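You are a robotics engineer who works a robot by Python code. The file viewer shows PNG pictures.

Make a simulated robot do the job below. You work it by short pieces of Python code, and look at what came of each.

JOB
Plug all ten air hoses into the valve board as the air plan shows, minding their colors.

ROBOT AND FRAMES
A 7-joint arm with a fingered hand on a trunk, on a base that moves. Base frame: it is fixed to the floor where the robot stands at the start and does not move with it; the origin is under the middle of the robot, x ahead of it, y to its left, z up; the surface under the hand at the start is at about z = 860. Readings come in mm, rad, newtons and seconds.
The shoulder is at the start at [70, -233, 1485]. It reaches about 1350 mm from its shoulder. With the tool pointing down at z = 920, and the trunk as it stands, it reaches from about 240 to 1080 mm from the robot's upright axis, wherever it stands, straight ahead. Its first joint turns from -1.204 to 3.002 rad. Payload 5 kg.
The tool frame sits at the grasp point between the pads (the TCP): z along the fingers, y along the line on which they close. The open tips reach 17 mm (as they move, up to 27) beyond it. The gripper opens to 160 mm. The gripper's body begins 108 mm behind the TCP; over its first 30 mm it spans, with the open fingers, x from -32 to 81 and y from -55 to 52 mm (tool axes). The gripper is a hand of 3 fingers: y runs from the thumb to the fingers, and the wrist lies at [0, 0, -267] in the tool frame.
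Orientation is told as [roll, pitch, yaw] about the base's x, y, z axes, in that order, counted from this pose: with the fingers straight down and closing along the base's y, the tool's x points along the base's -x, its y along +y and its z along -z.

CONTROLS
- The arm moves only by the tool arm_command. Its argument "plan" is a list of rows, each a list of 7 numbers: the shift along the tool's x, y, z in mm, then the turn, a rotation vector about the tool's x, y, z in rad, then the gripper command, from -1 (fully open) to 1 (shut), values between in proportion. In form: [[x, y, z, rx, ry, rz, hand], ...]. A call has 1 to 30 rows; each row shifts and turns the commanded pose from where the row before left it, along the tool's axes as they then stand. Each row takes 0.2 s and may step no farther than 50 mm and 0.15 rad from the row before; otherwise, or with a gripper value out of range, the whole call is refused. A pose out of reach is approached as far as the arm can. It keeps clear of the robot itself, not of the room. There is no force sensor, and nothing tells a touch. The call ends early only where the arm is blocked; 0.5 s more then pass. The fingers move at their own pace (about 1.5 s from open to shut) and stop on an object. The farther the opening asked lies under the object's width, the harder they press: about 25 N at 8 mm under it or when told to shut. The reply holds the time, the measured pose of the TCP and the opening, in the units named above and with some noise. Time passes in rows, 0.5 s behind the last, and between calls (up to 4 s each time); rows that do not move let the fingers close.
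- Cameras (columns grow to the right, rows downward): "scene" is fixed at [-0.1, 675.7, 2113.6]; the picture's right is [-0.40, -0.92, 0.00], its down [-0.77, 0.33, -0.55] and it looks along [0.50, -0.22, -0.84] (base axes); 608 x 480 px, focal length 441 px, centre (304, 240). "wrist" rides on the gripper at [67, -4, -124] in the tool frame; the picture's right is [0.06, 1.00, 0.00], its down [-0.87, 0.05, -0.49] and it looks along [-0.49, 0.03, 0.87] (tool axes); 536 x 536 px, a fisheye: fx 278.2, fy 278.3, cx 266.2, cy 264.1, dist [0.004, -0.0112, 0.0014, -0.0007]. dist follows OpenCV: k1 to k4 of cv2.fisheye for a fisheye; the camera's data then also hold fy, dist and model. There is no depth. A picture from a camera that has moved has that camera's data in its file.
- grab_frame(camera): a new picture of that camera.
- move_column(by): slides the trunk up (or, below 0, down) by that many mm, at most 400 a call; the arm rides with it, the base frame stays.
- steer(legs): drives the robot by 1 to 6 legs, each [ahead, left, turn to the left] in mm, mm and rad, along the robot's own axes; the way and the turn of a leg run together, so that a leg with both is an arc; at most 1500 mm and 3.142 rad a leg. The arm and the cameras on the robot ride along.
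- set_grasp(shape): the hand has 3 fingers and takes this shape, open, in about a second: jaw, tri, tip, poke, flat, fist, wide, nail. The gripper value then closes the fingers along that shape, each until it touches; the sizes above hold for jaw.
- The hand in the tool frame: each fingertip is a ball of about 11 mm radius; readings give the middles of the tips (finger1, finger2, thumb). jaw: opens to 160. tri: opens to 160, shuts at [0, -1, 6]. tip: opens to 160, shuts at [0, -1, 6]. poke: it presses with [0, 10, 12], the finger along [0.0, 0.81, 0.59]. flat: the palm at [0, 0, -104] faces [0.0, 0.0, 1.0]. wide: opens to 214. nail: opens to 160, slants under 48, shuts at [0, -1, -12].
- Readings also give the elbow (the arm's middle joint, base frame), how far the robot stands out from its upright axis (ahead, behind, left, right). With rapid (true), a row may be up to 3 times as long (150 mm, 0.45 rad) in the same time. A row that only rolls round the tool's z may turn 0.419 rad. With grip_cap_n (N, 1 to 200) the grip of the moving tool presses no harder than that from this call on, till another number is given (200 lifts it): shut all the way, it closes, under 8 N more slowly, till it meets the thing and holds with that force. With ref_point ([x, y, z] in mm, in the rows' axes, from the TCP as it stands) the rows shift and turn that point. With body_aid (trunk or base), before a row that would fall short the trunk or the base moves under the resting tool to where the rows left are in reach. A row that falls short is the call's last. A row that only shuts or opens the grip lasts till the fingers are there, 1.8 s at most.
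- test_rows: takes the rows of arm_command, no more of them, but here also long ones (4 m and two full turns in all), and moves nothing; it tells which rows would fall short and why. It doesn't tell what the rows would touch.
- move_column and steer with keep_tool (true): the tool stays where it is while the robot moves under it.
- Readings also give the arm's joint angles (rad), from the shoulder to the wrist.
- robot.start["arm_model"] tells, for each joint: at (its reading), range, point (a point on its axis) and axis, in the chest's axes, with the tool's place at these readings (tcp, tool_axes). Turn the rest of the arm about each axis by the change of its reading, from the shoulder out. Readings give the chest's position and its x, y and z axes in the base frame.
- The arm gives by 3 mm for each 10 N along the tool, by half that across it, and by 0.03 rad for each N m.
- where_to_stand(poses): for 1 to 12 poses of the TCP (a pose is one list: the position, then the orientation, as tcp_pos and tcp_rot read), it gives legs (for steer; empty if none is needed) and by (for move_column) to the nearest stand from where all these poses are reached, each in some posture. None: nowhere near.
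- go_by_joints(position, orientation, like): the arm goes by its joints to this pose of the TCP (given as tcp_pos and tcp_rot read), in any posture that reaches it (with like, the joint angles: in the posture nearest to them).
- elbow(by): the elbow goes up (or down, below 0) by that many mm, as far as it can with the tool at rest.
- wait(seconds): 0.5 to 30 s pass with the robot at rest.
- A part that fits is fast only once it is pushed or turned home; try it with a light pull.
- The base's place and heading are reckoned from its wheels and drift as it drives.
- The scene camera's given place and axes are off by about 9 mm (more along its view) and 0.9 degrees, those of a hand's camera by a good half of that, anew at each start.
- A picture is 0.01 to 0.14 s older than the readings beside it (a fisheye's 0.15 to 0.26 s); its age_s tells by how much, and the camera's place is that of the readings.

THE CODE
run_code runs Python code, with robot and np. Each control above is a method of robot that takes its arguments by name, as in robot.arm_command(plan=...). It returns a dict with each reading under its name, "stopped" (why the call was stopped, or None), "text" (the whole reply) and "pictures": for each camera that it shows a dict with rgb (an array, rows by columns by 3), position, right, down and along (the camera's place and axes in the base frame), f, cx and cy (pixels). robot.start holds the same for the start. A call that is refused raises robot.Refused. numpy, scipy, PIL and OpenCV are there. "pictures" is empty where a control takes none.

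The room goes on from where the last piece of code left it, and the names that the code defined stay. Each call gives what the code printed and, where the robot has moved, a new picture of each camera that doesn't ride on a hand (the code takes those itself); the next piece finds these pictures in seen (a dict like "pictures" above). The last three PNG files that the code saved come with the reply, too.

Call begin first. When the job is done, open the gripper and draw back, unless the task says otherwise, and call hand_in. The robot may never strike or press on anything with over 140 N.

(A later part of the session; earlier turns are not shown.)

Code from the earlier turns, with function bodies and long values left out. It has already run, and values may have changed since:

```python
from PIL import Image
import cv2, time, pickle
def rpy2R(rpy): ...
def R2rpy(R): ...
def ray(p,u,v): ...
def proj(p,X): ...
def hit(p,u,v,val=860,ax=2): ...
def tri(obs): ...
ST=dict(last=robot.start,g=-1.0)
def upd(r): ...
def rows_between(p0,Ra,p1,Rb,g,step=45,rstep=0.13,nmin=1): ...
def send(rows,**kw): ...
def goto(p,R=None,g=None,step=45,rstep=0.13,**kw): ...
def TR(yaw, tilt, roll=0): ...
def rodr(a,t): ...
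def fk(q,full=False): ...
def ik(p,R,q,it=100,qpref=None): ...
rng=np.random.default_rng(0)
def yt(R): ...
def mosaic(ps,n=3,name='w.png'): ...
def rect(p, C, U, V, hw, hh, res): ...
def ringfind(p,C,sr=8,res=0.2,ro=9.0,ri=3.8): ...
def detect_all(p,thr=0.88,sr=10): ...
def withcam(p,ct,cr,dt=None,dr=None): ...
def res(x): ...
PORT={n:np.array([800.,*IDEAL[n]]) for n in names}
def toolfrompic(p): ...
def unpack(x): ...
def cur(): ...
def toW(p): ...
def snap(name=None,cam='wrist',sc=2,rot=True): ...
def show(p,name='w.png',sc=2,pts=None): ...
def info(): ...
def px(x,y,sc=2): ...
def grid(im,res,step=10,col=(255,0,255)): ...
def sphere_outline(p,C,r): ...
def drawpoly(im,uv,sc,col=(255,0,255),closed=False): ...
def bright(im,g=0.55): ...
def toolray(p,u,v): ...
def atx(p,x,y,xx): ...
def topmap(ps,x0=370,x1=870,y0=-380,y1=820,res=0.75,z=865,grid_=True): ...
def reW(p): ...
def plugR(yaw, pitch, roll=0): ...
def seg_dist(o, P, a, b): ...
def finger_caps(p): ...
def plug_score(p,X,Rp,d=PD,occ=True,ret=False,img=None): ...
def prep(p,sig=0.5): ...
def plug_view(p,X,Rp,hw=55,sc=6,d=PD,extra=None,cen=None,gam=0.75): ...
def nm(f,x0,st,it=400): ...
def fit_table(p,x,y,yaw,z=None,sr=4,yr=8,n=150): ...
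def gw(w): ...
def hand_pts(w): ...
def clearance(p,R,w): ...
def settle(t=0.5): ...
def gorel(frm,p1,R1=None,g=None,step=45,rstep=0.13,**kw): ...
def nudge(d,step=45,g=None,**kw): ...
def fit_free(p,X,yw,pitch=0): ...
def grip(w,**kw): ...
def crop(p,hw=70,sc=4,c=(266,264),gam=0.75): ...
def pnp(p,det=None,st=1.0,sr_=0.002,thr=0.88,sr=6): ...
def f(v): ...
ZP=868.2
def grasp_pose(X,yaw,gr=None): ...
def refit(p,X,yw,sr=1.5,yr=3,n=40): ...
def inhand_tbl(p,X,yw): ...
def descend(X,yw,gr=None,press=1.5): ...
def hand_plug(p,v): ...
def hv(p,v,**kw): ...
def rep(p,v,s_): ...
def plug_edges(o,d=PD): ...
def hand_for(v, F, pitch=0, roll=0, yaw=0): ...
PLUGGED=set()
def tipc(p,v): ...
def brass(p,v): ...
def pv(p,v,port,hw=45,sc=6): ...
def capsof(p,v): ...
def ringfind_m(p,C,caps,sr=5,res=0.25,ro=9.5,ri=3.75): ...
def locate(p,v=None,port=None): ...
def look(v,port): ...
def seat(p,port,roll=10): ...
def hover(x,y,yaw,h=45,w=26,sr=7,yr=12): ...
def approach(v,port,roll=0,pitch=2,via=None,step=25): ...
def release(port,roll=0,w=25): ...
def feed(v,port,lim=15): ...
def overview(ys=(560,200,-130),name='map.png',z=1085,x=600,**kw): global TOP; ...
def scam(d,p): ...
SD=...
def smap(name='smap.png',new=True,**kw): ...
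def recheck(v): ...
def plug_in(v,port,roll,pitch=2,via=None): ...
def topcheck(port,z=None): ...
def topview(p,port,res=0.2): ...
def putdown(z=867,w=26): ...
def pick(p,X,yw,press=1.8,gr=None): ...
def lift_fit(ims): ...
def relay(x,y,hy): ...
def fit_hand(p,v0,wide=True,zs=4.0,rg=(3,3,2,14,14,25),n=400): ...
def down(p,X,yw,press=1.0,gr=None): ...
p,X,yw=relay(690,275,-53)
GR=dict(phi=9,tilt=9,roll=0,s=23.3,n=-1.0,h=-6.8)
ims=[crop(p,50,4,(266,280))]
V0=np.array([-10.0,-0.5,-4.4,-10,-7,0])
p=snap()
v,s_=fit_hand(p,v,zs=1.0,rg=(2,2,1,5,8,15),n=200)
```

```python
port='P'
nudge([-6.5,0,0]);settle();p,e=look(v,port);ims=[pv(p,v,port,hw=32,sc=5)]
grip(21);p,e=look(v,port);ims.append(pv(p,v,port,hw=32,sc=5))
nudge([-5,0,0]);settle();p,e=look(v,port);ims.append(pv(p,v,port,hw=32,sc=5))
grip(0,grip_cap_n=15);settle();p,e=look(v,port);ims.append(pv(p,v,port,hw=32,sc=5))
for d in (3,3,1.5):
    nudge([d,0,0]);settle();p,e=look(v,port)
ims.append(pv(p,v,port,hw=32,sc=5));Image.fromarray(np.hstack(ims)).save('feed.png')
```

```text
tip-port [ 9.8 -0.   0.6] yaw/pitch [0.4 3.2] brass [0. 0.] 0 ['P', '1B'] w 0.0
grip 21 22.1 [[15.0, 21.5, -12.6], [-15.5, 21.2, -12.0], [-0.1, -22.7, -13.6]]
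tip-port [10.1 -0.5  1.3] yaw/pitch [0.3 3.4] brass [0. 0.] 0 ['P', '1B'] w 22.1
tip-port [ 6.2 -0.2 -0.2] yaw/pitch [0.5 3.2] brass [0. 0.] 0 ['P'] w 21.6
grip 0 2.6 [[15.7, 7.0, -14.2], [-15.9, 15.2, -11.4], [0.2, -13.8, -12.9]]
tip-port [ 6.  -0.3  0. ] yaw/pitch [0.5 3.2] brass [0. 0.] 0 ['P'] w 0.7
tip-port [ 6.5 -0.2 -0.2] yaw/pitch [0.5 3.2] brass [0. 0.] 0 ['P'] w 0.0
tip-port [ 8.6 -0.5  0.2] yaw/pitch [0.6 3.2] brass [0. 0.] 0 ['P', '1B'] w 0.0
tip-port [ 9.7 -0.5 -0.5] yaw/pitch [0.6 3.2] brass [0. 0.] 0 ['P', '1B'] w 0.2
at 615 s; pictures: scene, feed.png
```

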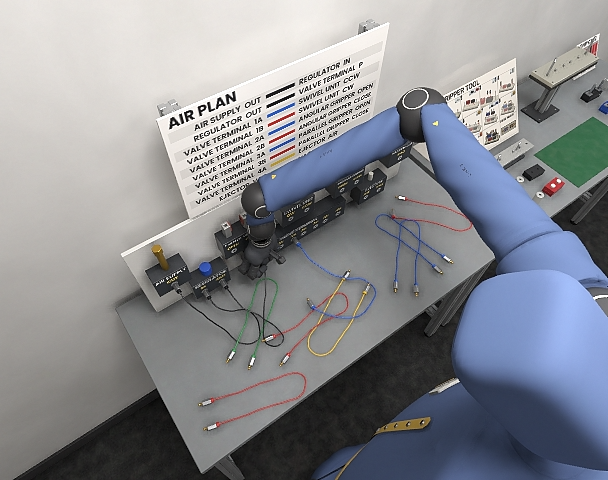

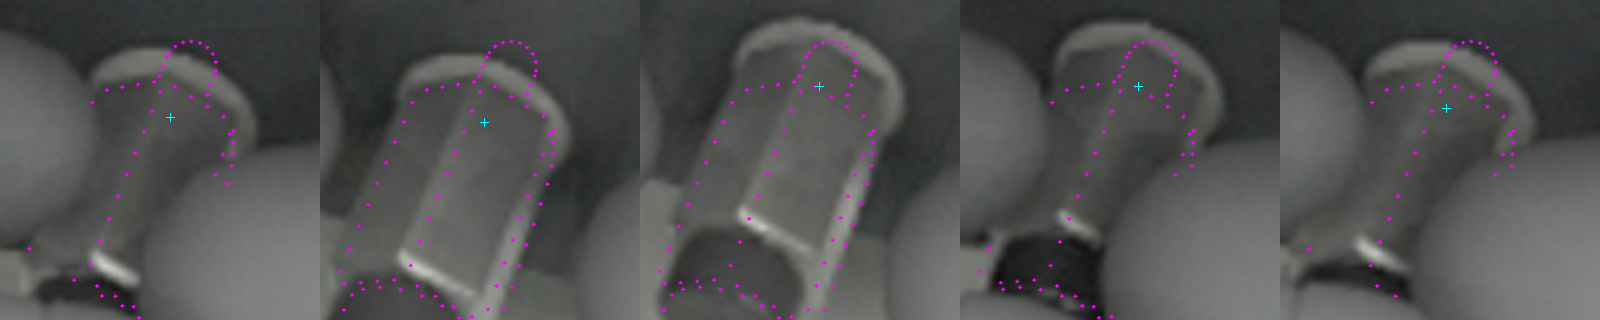

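```python
def release(port,roll=0,w=25):
    grip(w);R=plugR(0,0,roll)
    nudge([-6,0,0]);nudge(R@[-10,0,28],step=12);nudge([-25,0,10]);settle()
    PLUGGED.add(port);p=snap()
    a=cv2.resize(np.rot90(bright(p['rgb'],0.8),2),(536,536),interpolation=cv2.INTER_CUBIC);c=np.round(proj(p,PORT[port]-[12,0,0])).astype(int)
    Image.fromarray(np.hstack([a,crop(p,67,4,c,0.6)])).save('rel.png')
nudge([-4,0,0]);release('P',0)
goto([660,330,1080],TR(90,0));goto([660,290,1080],TR(175,0))
p1=topcheck('1A',1000);info();show(p1,'w1.png',1)
Image.fromarray(bright(np.hstack([topview(p1,'P',.12),topview(p1,'2A',.12)]),0.7)).save('w2.png')
```

```text
grip 25 24.6 [[15.3, 21.5, -12.6], [-15.3, 23.0, -12.1], [0.6, -23.4, -12.9]]
1A (30.7, array([  65.,   -4., -128.]))
t 628.2 tcp [703.5 293.5 998.3] yaw,tilt,roll [179.85  -5.77   0.14] w 24.6 q [ 1.79  0.49 -2.18  1.95 -1.03 -0.1  -1.73] elb [ 572.  -53. 1579.] col -875.0
at 628 s; pictures: scene, rel.png, w1.png, w2.png
```

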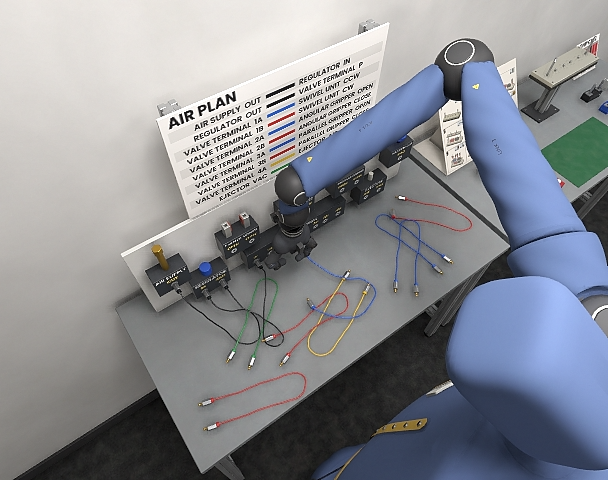

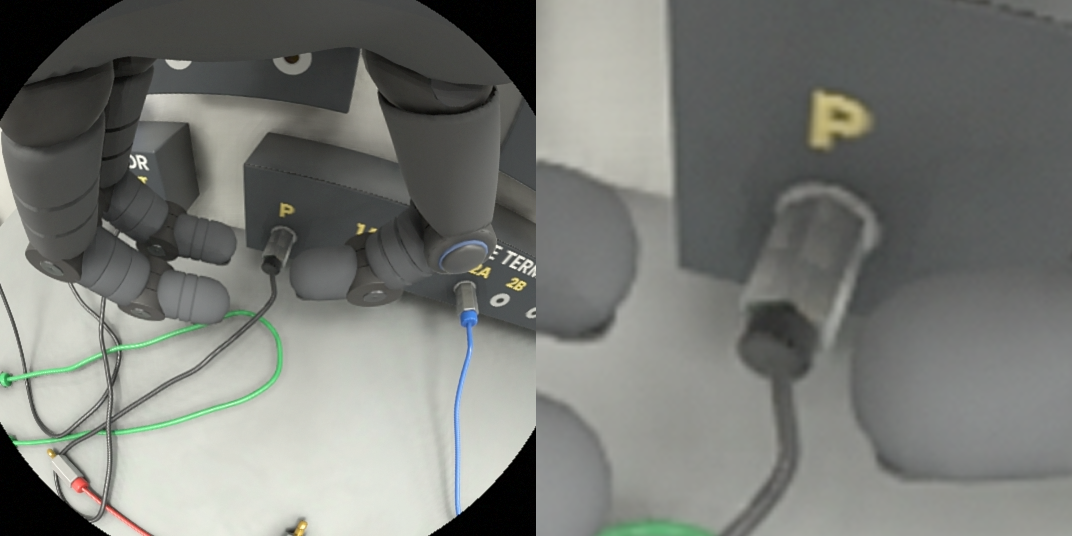

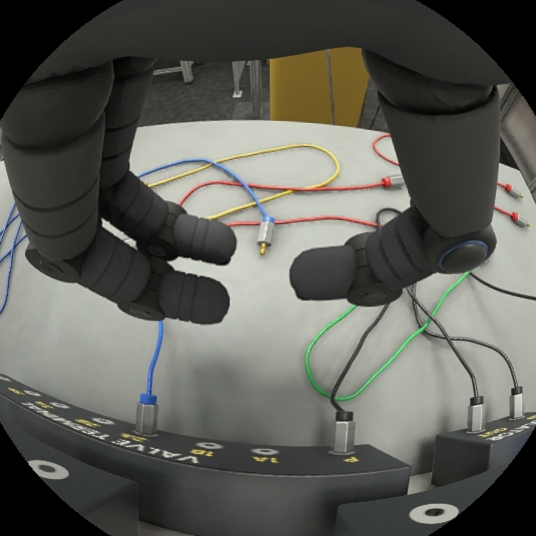

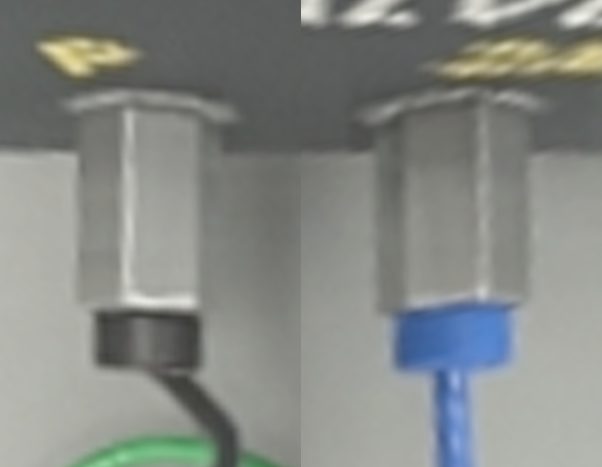

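```python
goto([640,300,1085],TR(90,0));goto([600,400,1085],TR(0,-10))
overview((480,170,-150))
```

```text
at 642 s; pictures: scene, map.png
```

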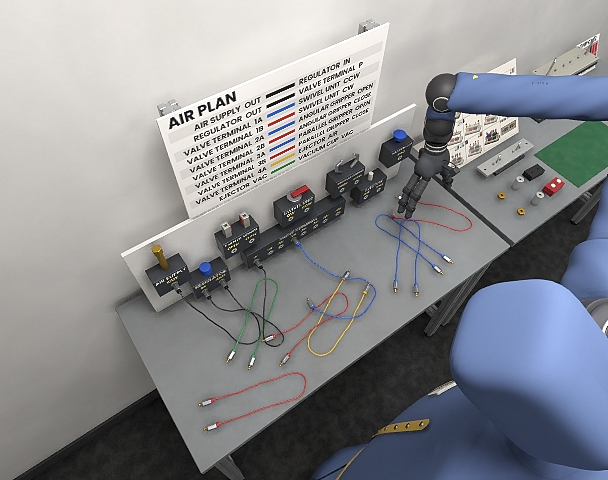

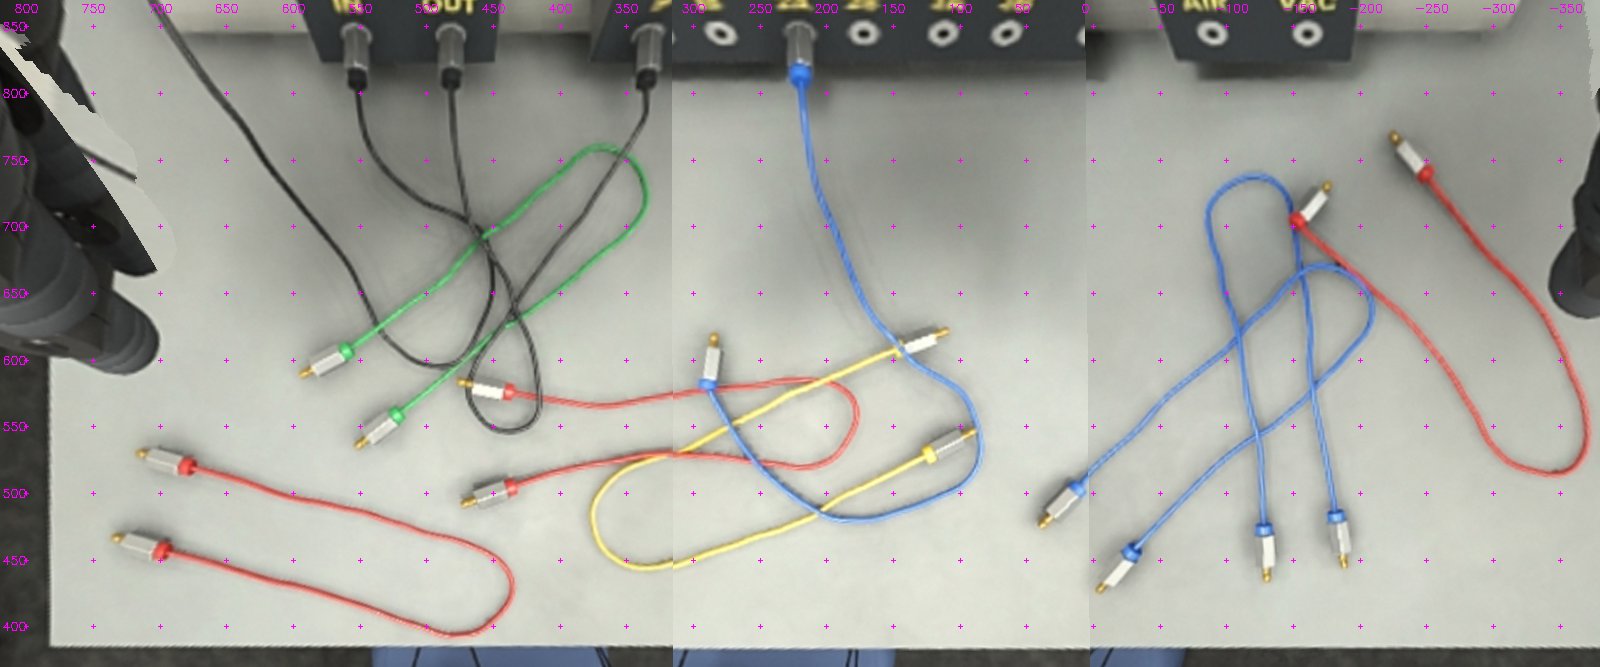

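```python
GT=dict(phi=9,tilt=9,roll=0,s=24.0,n=-1.0,h=-6.8)
GF=dict(phi=12,tilt=0,roll=1.2,s=22,n=-0.5,h=-5.5)
def pick(p,X,yw,gr=None,press=1.0):
    gr=GT if gr is None else gr
    r=down(p,X,yw,press,gr)
    if r is None: return None
    p,X2,yw2=r;ims=[plug_view(p,X2,plugR(yw2,0),hw=50,sc=4)]
    grip(0,grip_cap_n=5);ims.append(crop(snap(),50,4,(266,280)))
    nudge([0,0,4],step=8);nudge([0,0,6],step=8);nudge([0,0,20],step=8)
    ST['g']=1.0;send([[0,0,0,0,0,0,1]],grip_cap_n=12);settle();grip(0,grip_cap_n=25);settle(1)
    p=snap();v,s_=fit_hand(p,V0,zs=1.0);rep(p,v,s_);ims.append(hv(p,v,hw=40,sc=5))
    Image.fromarray(np.hstack(ims)).save('pick.png');return v
GR=GF
goto([600,270,1000],TR(5,0),g=gw(25))
p,X,yw,s_=hover(598,285,-4,w=25)
if s_>3.2: v=pick(p,X,yw,GF,press=0)
```

```text
t 646.6 tcp [586.2 287.6 910.5] yaw,tilt,roll [ 7.85 -0.02  1.34] w 24.2 q [ 1.61  0.56 -2.13  2.07 -1.05 -0.21  1.31] elb [ 570.  -86. 1478.] col -868.0
plug [609.917 283.993 868.2  ] -6.6 4.15
plug [609.089 284.887 868.2  ] -6.8 3.99
 down: s,n 21.4 0.2 h -0.9 phi 12.0 z 861.8 864.7 3.79
grip 0 6.5 [[14.9, 13.5, -12.2], [-15.3, 12.5, -12.9], [-0.4, -16.9, -13.2]]
grip 0 4.6 [[14.9, 13.5, -12.2], [-15.5, 11.8, -10.7], [-0.2, -16.4, -12.4]]
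in hand [-7.4 -1.1 -4.4 -7.6 -4.5 -0.6] score 3.84 front [-22.2  -3.   -3.2] s of tips [39.6  9.2 20.7]
at 657 s; pictures: scene, pick.png
```

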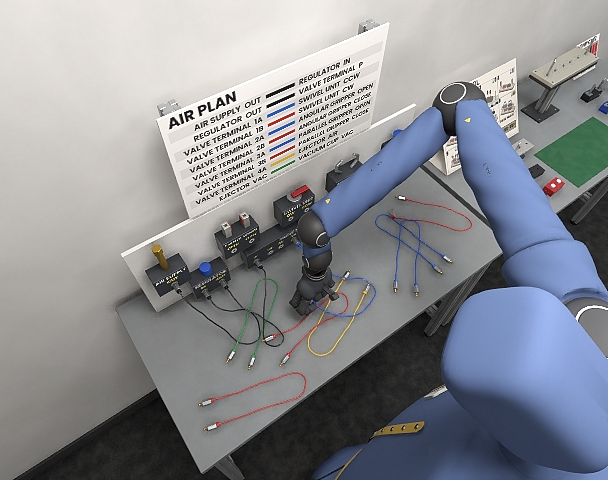

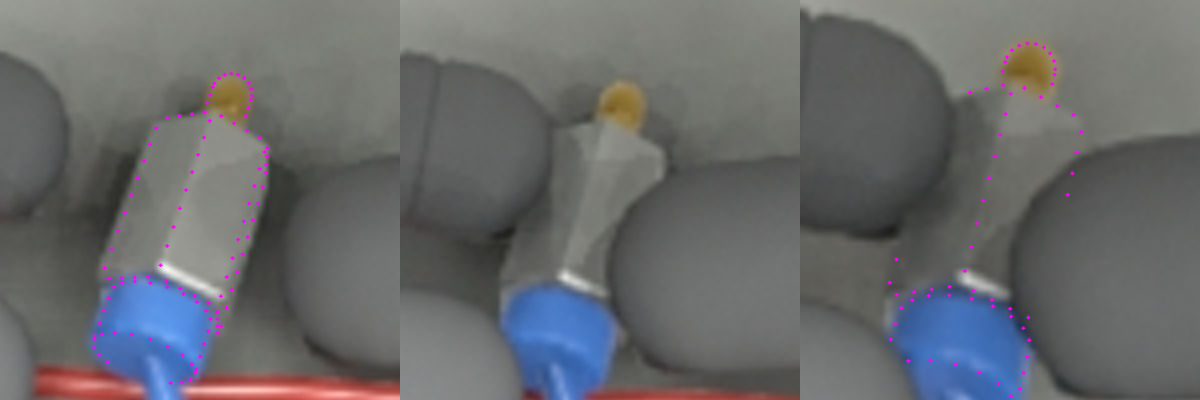

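```python
goto([590,330,1000],step=15);goto([560,400,1200],step=15);settle();smap('s1.png',y0=-100,y1=600)
goto([600,350,1050],step=15);goto([670,305,930],step=15);goto([690,292,880],step=10);settle();smap('s2.png',y0=-100,y1=600)
```

```text
at 672 s; pictures: scene, s1.png, s2.png
```

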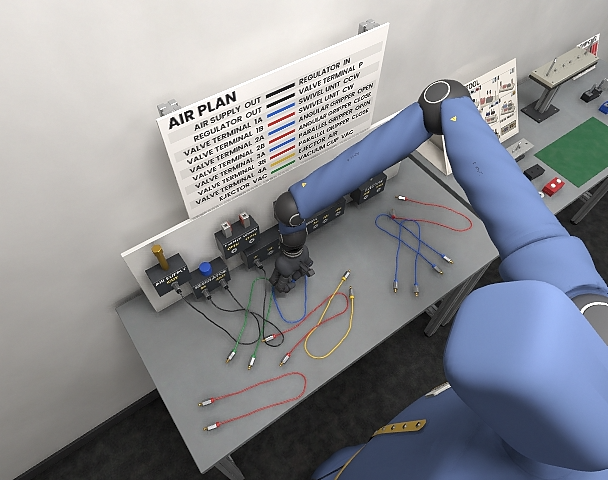

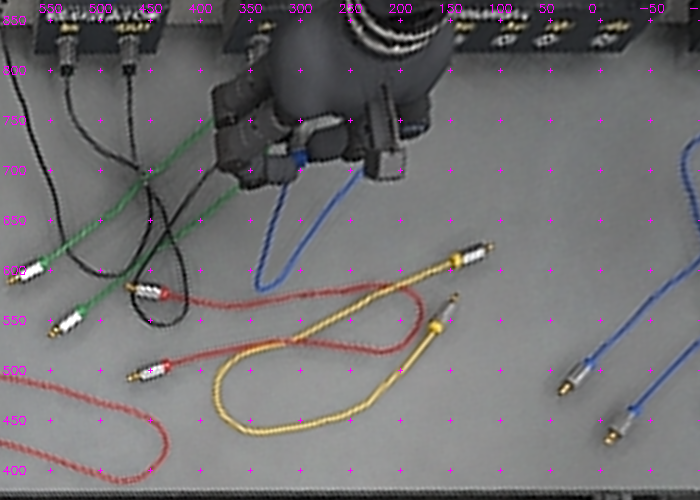

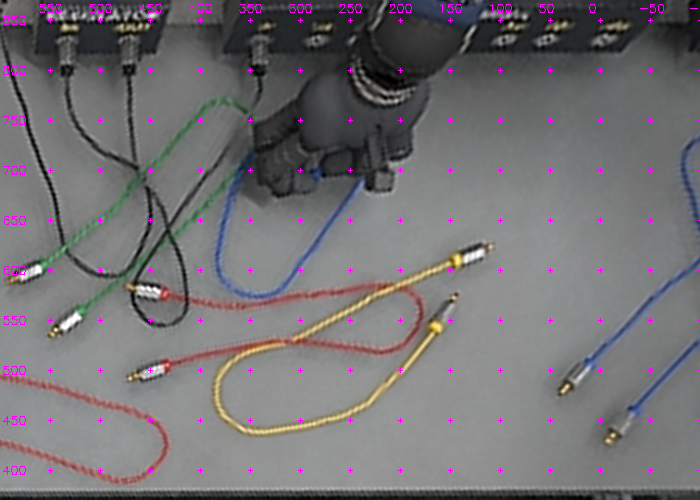

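```python
p=snap('w1.png',sc=1);info()
```

```text
t 671.9 tcp [690.9 292.6 880.7] yaw,tilt,roll [ 5.27 -0.02  1.29] w 3.4 q [ 1.61  0.48 -2.17  1.81 -0.98 -0.09  1.2 ] elb [ 584.  -47. 1478.] col -872.0
at 672 s; pictures: w1.png
```

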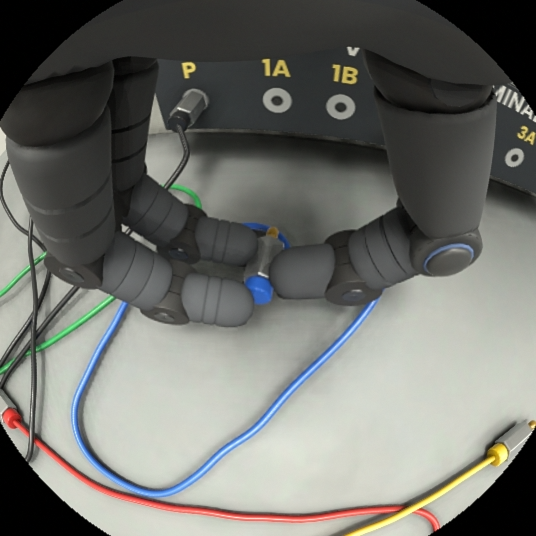

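```python
goto([690,300,915],step=10);goto([675,315,920],TR(95,0,1.2),step=10);goto([660,322,905],TR(186,0,1.2),step=10);goto([645,325,878],step=6);settle()
p=snap('w1.png',sc=1);info()
```

```text
t 681.1 tcp [644.7 325.8 877.4] yaw,tilt,roll [-174.06    0.08    1.29] w 3.5 q [ 1.61  0.4  -2.2   1.88 -0.99 -0.15 -1.81] elb [ 602.   -4. 1485.] col -878.0
at 681 s; pictures: scene, w1.png
```

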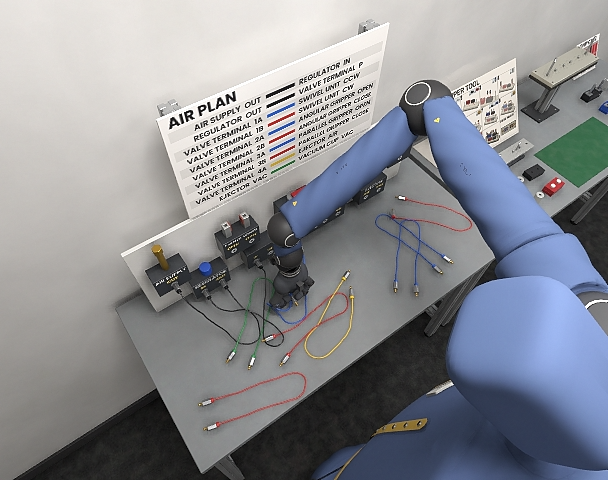

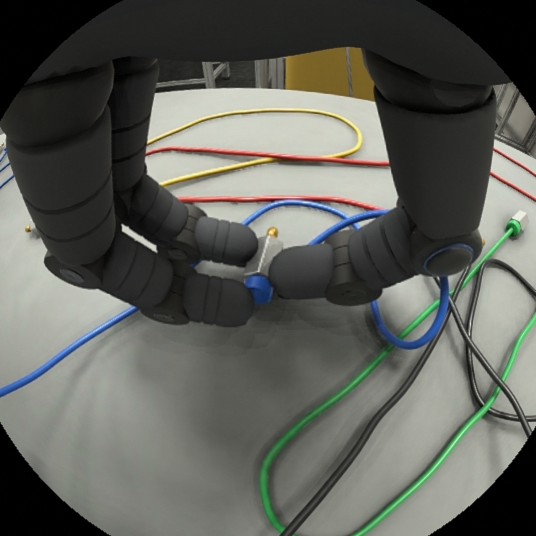

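```python
goto([630,330,1000],TR(90,0,1.2),step=15);goto([560,340,1180],TR(0,0,1.2),step=15);goto([480,330,1200],step=15)
goto([470,320,1050],step=15);goto([500,320,930],step=15);settle();a=np.rot90(snap()['rgb'],2)
goto([600,310,905],step=12);goto([690,295,885],step=10);settle();b=np.rot90(snap()['rgb'],2)
Image.fromarray(np.hstack([a,b])).save('w1.png');info()
```

```text
t 699.8 tcp [689.2 295.9 883.8] yaw,tilt,roll [-0.34 -0.07  1.41] w 3.5 q [ 1.57  0.51 -2.09  1.82 -1.04 -0.11  1.29] elb [ 575.  -60. 1457.] col -863.0
at 700 s; pictures: scene, w1.png
```

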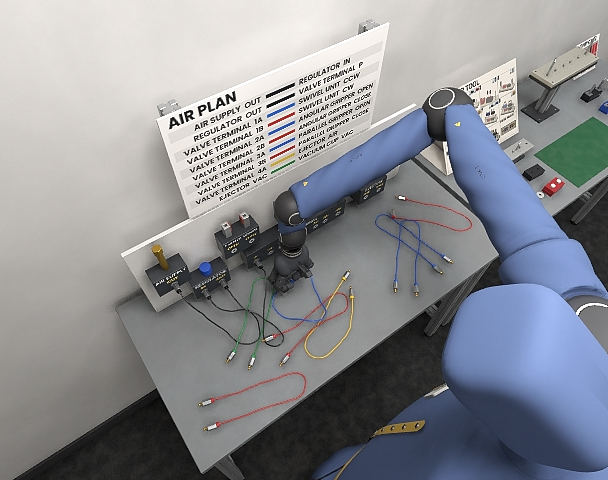

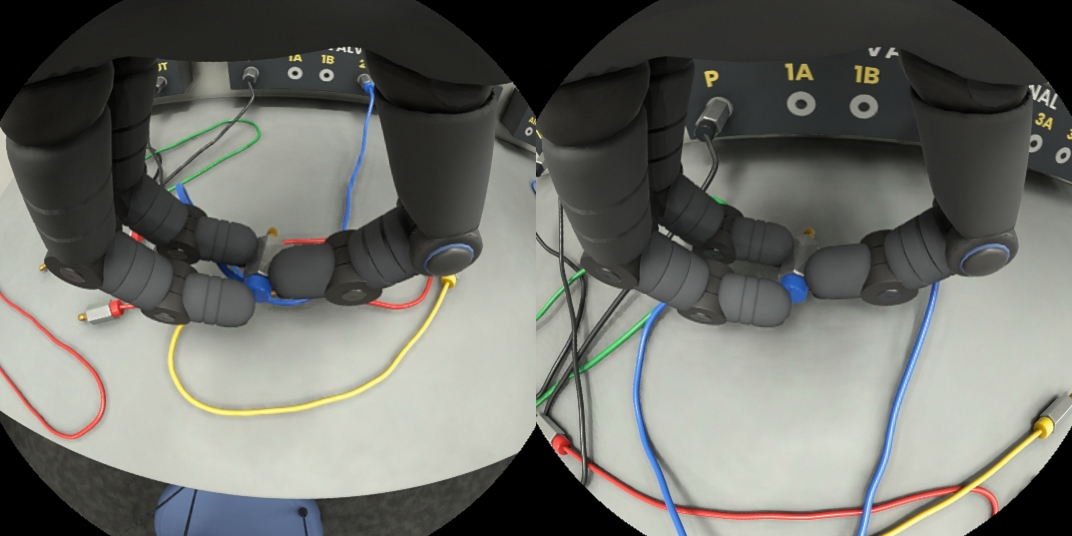

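```python
goto([688,298,890],TR(-75,0,1.2),step=10);settle();a=np.rot90(snap()['rgb'],2);info()
goto([688,292,875],step=5);putdown(z=866,w=25);b=np.rot90(snap()['rgb'],2)
Image.fromarray(np.hstack([a,b])).save('w1.png')
goto([650,200,1050],TR(0,0));goto([600,60,1100]);smap(y0=-100,y1=600)
```

```text
t 703.8 tcp [688.6 296.5 891.9] yaw,tilt,roll [-74.54  -0.08   1.24] w 2.1 q [ 1.48  0.55 -1.93  1.83 -1.19 -0.19  2.57] elb [ 565.  -76. 1414.] col -859.0
grip 25 24.1 [[16.0, 24.1, -10.8], [-15.4, 23.3, -12.1], [0.2, -25.4, -13.1]]
at 714 s; pictures: scene, w1.png, smap.png
```

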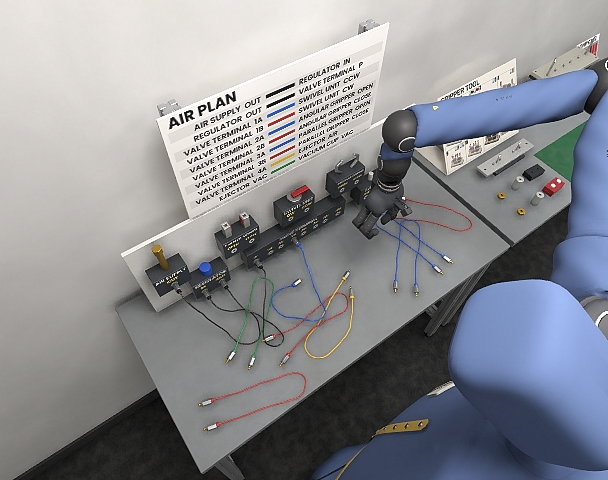

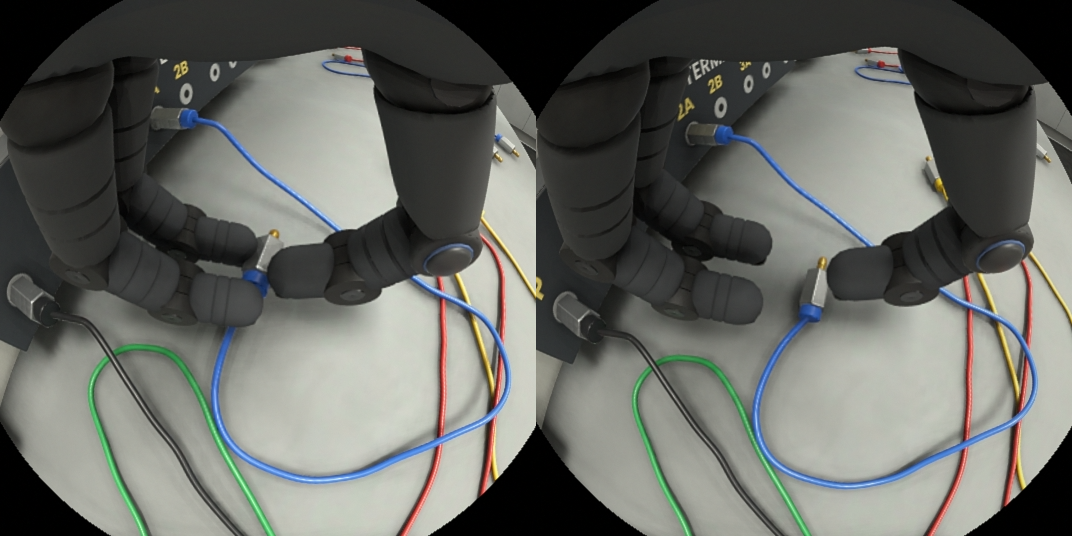

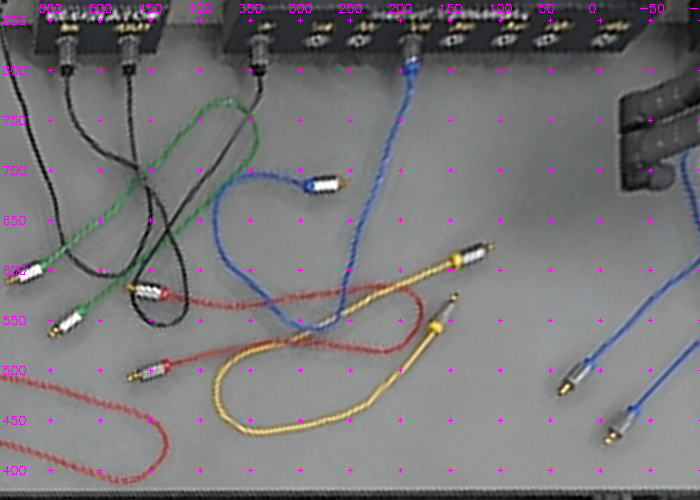

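```python
GM=dict(phi=11,tilt=6,roll=0.3,s=22.8,n=-1.0,h=-8.0,up=1.5)
def pick(p,X,yw,gr=None,press=1.0):
    gr=GM if gr is None else gr
    r=down(p,X,yw,press,gr)
    if r is None: return None
    p,X2,yw2=r;ims=[plug_view(p,X2,plugR(yw2,0),hw=50,sc=4)]
    if gr.get('up'): nudge([0,0,gr['up']+press]);settle()
    grip(0,grip_cap_n=5);ims.append(crop(snap(),50,4,(266,280)))
    nudge([0,0,4],step=8);nudge([0,0,6],step=8);nudge([0,0,20],step=8)
    ST['g']=1.0;send([[0,0,0,0,0,0,1]],grip_cap_n=12);settle();grip(0,grip_cap_n=25);settle(1)
    p=snap();v,s_=fit_hand(p,V0,zs=1.0);rep(p,v,s_);ims.append(hv(p,v,hw=40,sc=5))
    Image.fromarray(np.hstack(ims)).save('pick.png');return v
GR=GM
goto([540,380,1020],TR(90,0),g=gw(25))
p,X,yw,s_=hover(499,453,108,w=25)
if s_>3.2: v=pick(p,X,yw)
```

```text
t 719.5 tcp [501.9 439.3 907.6] yaw,tilt,roll [119.22   5.92  -0.71] w 24.1 q [ 1.6   0.3  -2.11  2.12 -0.99 -0.23 -0.34] elb [ 618.   46. 1465.] col -862.0
plug [494.767 461.828 868.2  ] 108.9 4.48
plug [496.127 462.177 868.2  ] 108.6 4.01
 down: s,n 23.7 -0.6 h -8.0 phi 10.6 z 858.9 859.6 4.01
grip 0 3.9 [[15.3, 10.7, -10.6], [-15.0, 12.8, -10.4], [0.1, -16.9, -13.3]]
grip 0 0.4 [[15.4, 6.1, -11.7], [-15.0, 12.8, -10.4], [-0.1, -15.1, -11.0]]
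in hand [-9.4 -0.8 -4.2 -5.9 -7.5  3.3] score 4.11 front [-24.2  -2.4  -2.3] s of tips [41.2 11.7 23.6]
at 732 s; pictures: scene, pick.png
```

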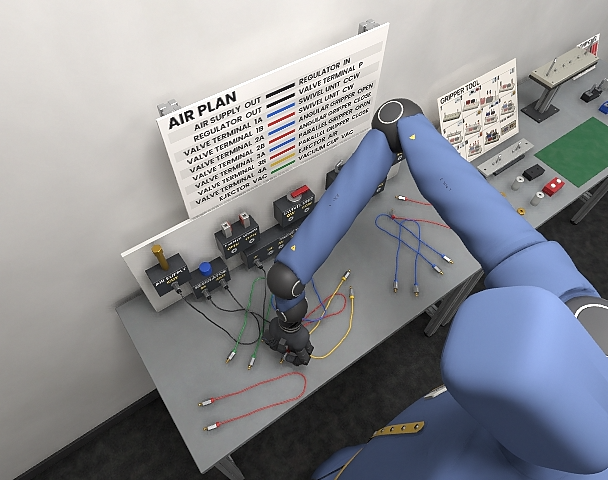

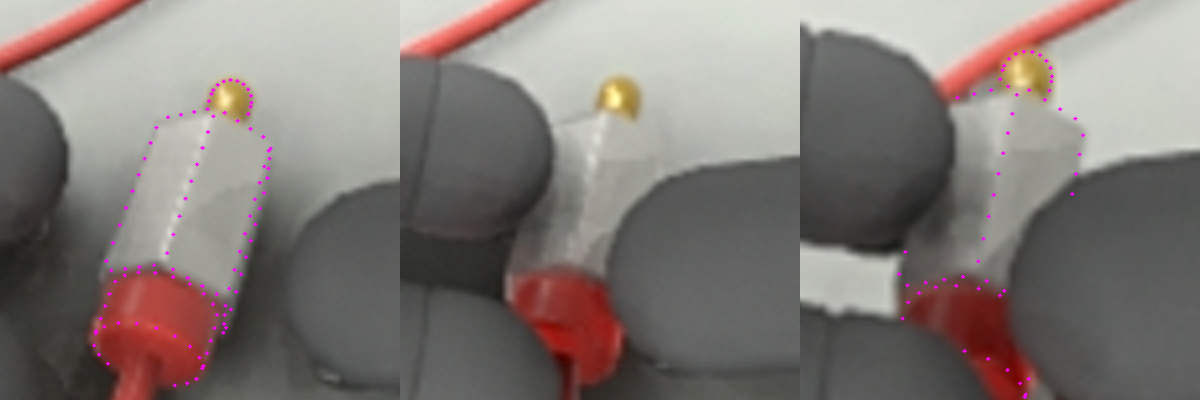

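```python
goto([500,400,980],TR(90,0),step=15);goto([520,200,1050],TR(20,0),step=15);goto([560,0,1080],TR(-30,0),step=12);settle();smap('s1.png',y0=-150,y1=550)
goto([570,-130,1100],step=8);settle();smap('s2.png',y0=-150,y1=550);info()
```

```text
t 746.1 tcp [ 569.7 -131.3 1101.9] yaw,tilt,roll [-30.19   0.11  -0.18] w 0.3 q [ 2.01  1.35 -2.11  2.08 -1.43  0.02  1.24] elb [ 220. -358. 1529.] col -870.0
at 746 s; pictures: scene, s1.png, s2.png
```

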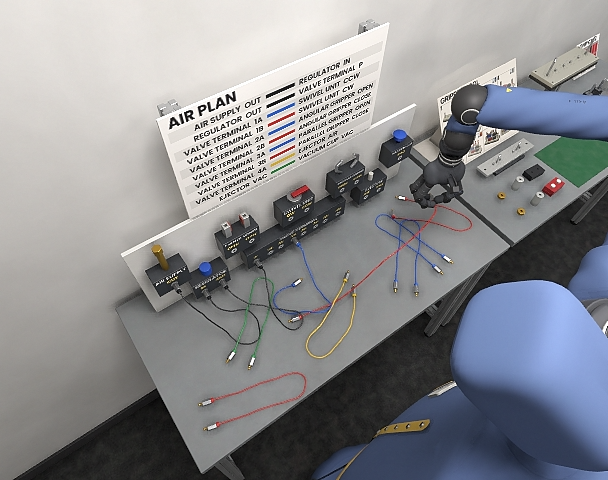

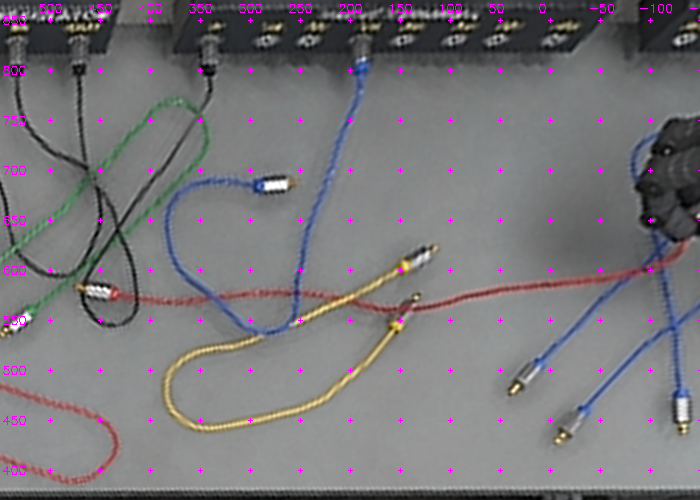

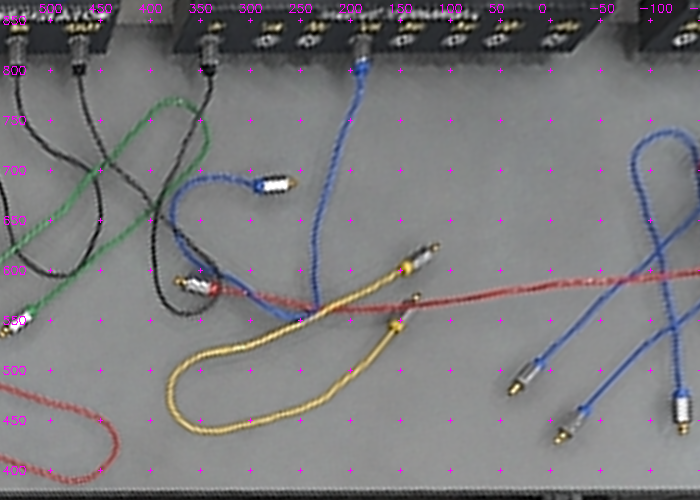

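```python
goto([575,60,1250],TR(0,0),step=15);goto([580,260,1370],step=12);goto([585,325,1410],step=8);settle();smap('s1.png',y0=0,y1=600)
goto([585,325,1490],step=6);settle(1);smap('s2.png',y0=0,y1=600);info();p=snap('w1.png',sc=2)
```

```text
t 763.3 tcp [ 585.6  325.3 1490. ] yaw,tilt,roll [-0.05  0.1   0.09] w 0.3 q [ 2.55  0.5  -2.    2.06 -1.25  0.78  1.51] elb [ 367.  -52. 1897.] col -870.0
at 765 s; pictures: scene, s1.png, s2.png, w1.png
```

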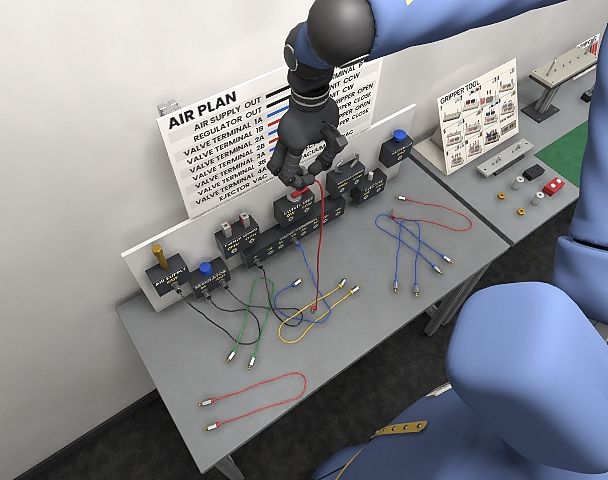

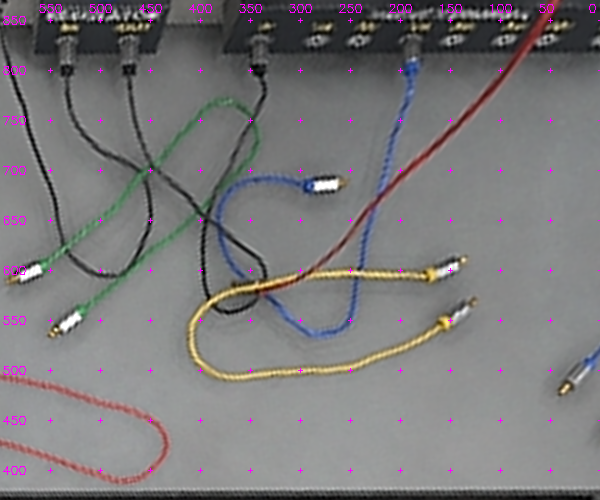

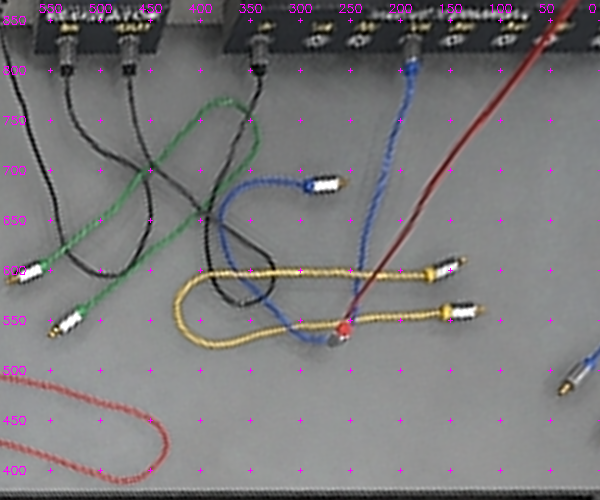

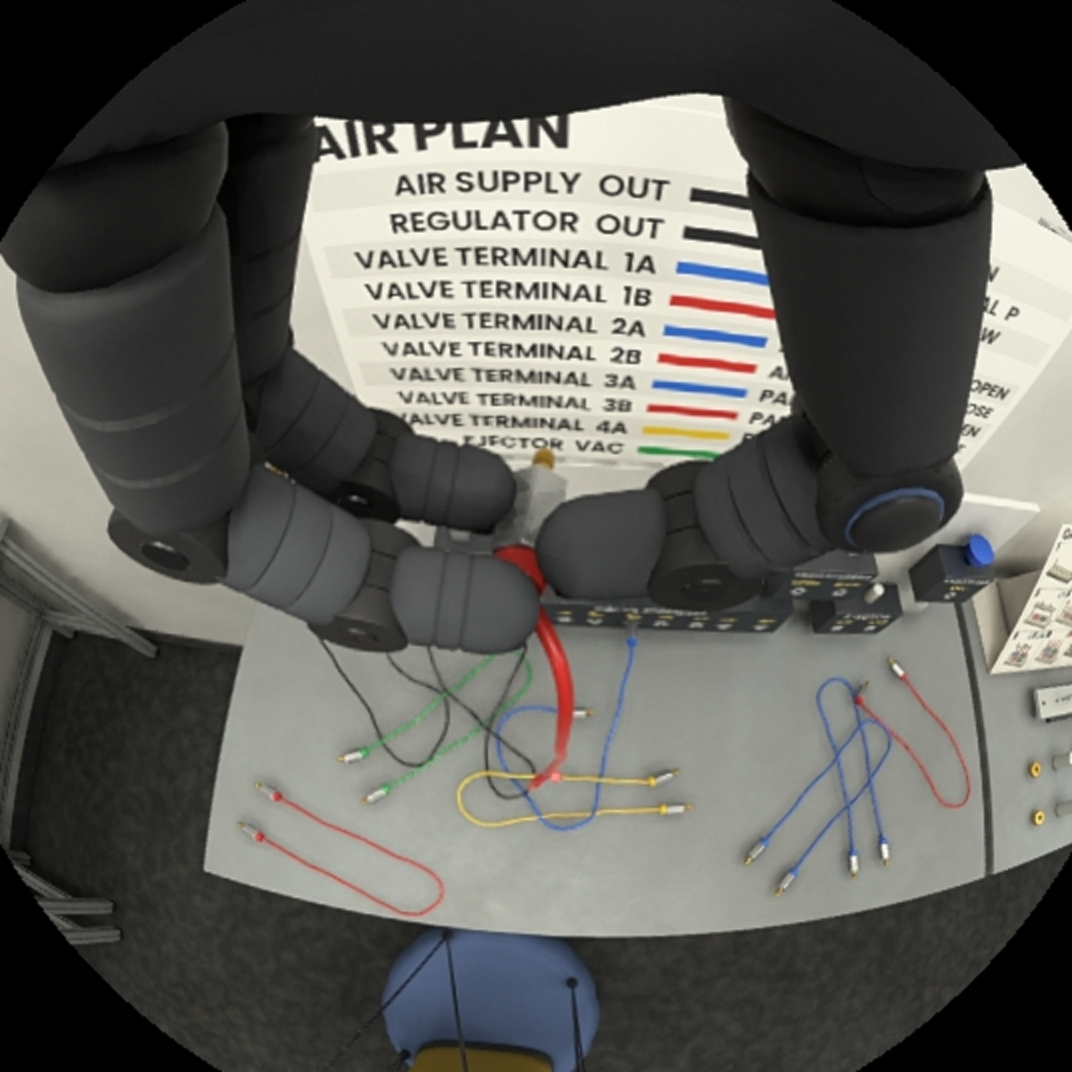

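```python
goto([500,260,1490],step=8);goto([485,250,1490],TR(-20,0),step=4);settle(3);info()
goto([485,245,1440],step=8);goto([480,170,1370],step=10);settle();smap('s1.png',y0=-100,y1=500)
goto([500,70,1230],step=12);goto([600,50,1060],TR(0,0),step=12);goto([690,110,960],TR(15,5),step=12);settle();smap('s2.png',y0=-100,y1=500)
v=recheck(v)
```

```text
t 777.1 tcp [ 485.4  248.3 1490.3] yaw,tilt,roll [-19.82  -0.12   0.1 ] w 0.3 q [ 2.65  0.69 -1.95  2.29 -1.29  0.83  1.92] elb [ 301. -149. 1875.] col -870.0
in hand [-10.2  -0.8  -3.9  -5.2  -1.8   1.5] score 3.71 front [-25.1  -2.2  -3.5] s of tips [40.6 11.7 23.9]
at 797 s; pictures: scene, s1.png, s2.png
```

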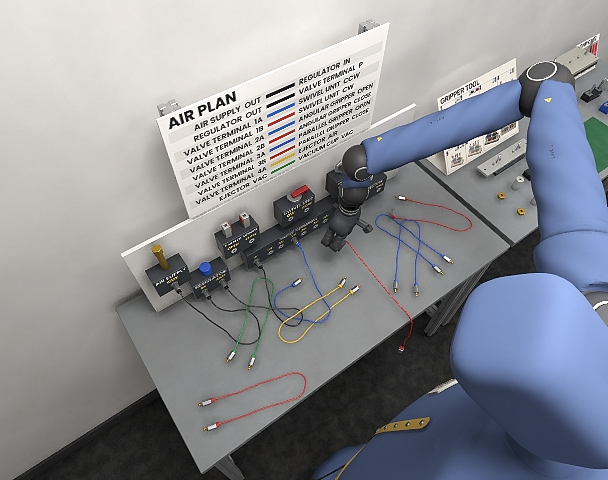

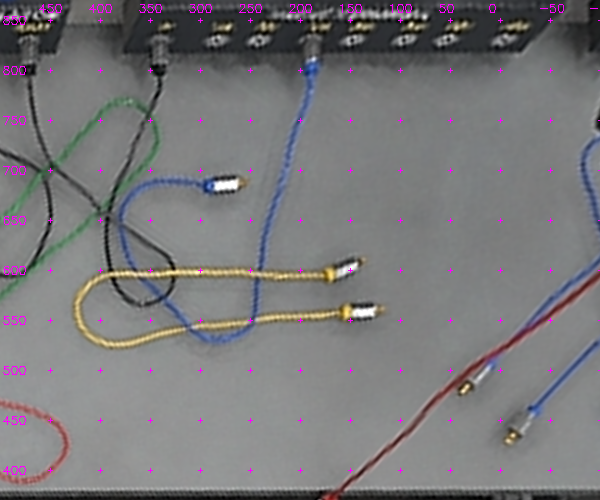

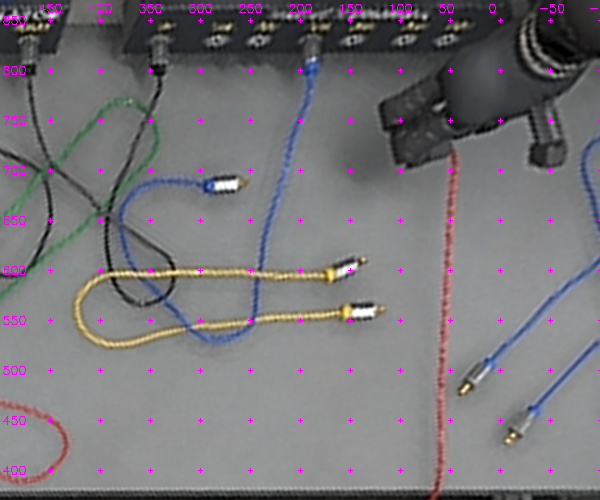

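```python
goto([600,100,1080],TR(0,0),step=12);goto([470,100,1230],step=12);goto([430,110,1300],step=8);info()
goto([435,110,1500],step=8);settle(1);info()
goto([540,230,1500],step=5);settle(4)
def hangpos():
    out=[]
    for k in range(4):
        q=scam(SD,robot.grab_frame(camera='scene')['pictures']['scene']);out.append(topmap([q],z=915,res=1.0,x0=370,x1=650,y0=50,y1=350));settle(0.5)
    Image.fromarray(np.hstack(out)).save('s1.png')
hangpos()
```

```text
t 810.5 tcp [ 472.4   98.7 1232.7] yaw,tilt,roll [ 0.29 -0.7   0.09] w 0.3 q [ 2.57  0.87 -2.55  2.51 -1.04  0.26  1.41] elb [ 302. -232. 1791.] col -881.0
   !! out of reach, approached as far as the arm can: row 1 (row 1: joint 3, 4 at its end (1 is at the shoulder); short by 8.0 mm and 0.017 rad)
t 820.6 tcp [ 433.2  112.4 1495.5] yaw,tilt,roll [ 0.29 -0.7   0.09] w 0.3 q [ 2.9   0.91 -2.19  2.39 -1.41  0.87  1.3 ] elb [ 185. -244. 1845.] col -881.0
at 835 s; pictures: scene, s1.png
```

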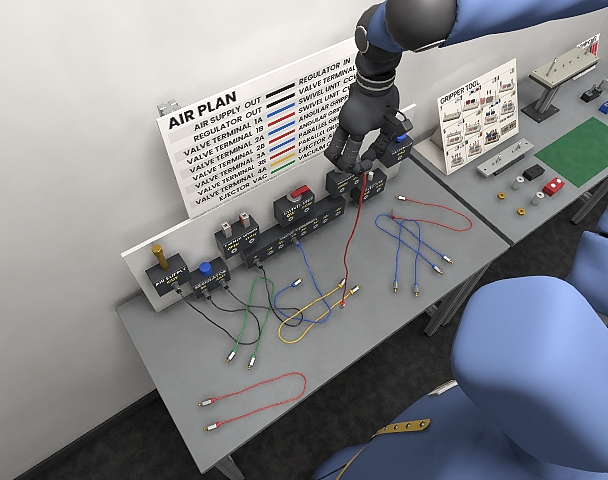

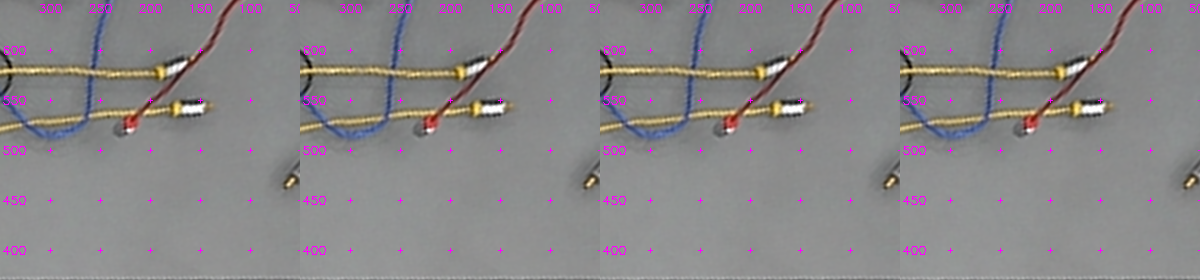

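```python
p=snap();q=scam(SD,robot.grab_frame(camera='scene')['pictures']['scene'])
o,d=ray(q,*proj(q,np.array([522,222,915.])));pts=[o+d*(z-o[2])/d[2] for z in(880,920,960,1000,1040)];print(np.round(pts))
c=np.round(proj(p,pts[2])).astype(int)
im=p['rgb'].copy();pp=dict(p,rgb=im)
Image.fromarray(plug_view(p,np.array([0,0,0.]),plugR(0,0),hw=60,sc=6,extra=pts,cen=pts[2])).save('w1.png')
```

```text
[[ 533.  209.  880.]
 [ 520.  224.  920.]
 [ 508.  239.  960.]
 [ 495.  253. 1000.]
 [ 482.  268. 1040.]]
at 835 s; pictures: w1.png
```

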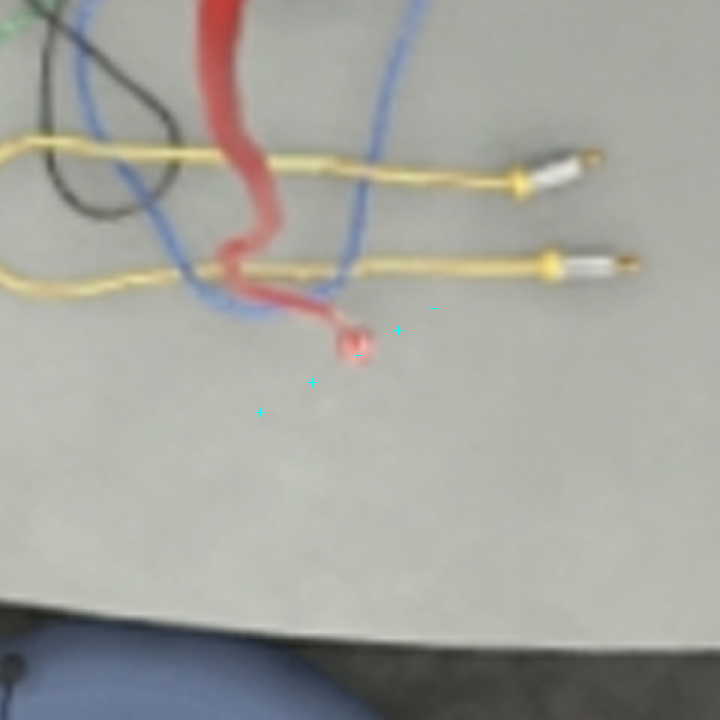

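```python
def smapim(z=866,**kw):
    q=scam(SD,robot.grab_frame(camera='scene')['pictures']['scene']);return topmap([q],z=z,res=1.0,**kw)
ims=[]
for w in ([520,235,1445],[530,190,1410],[540,120,1360],[550,50,1290]):
    goto(w,step=7);settle();ims.append(smapim(x0=350,x1=700,y0=-20,y1=350))
Image.fromarray(np.hstack(ims)).save('s1.png')
```

```text
at 849 s; pictures: scene, s1.png
```

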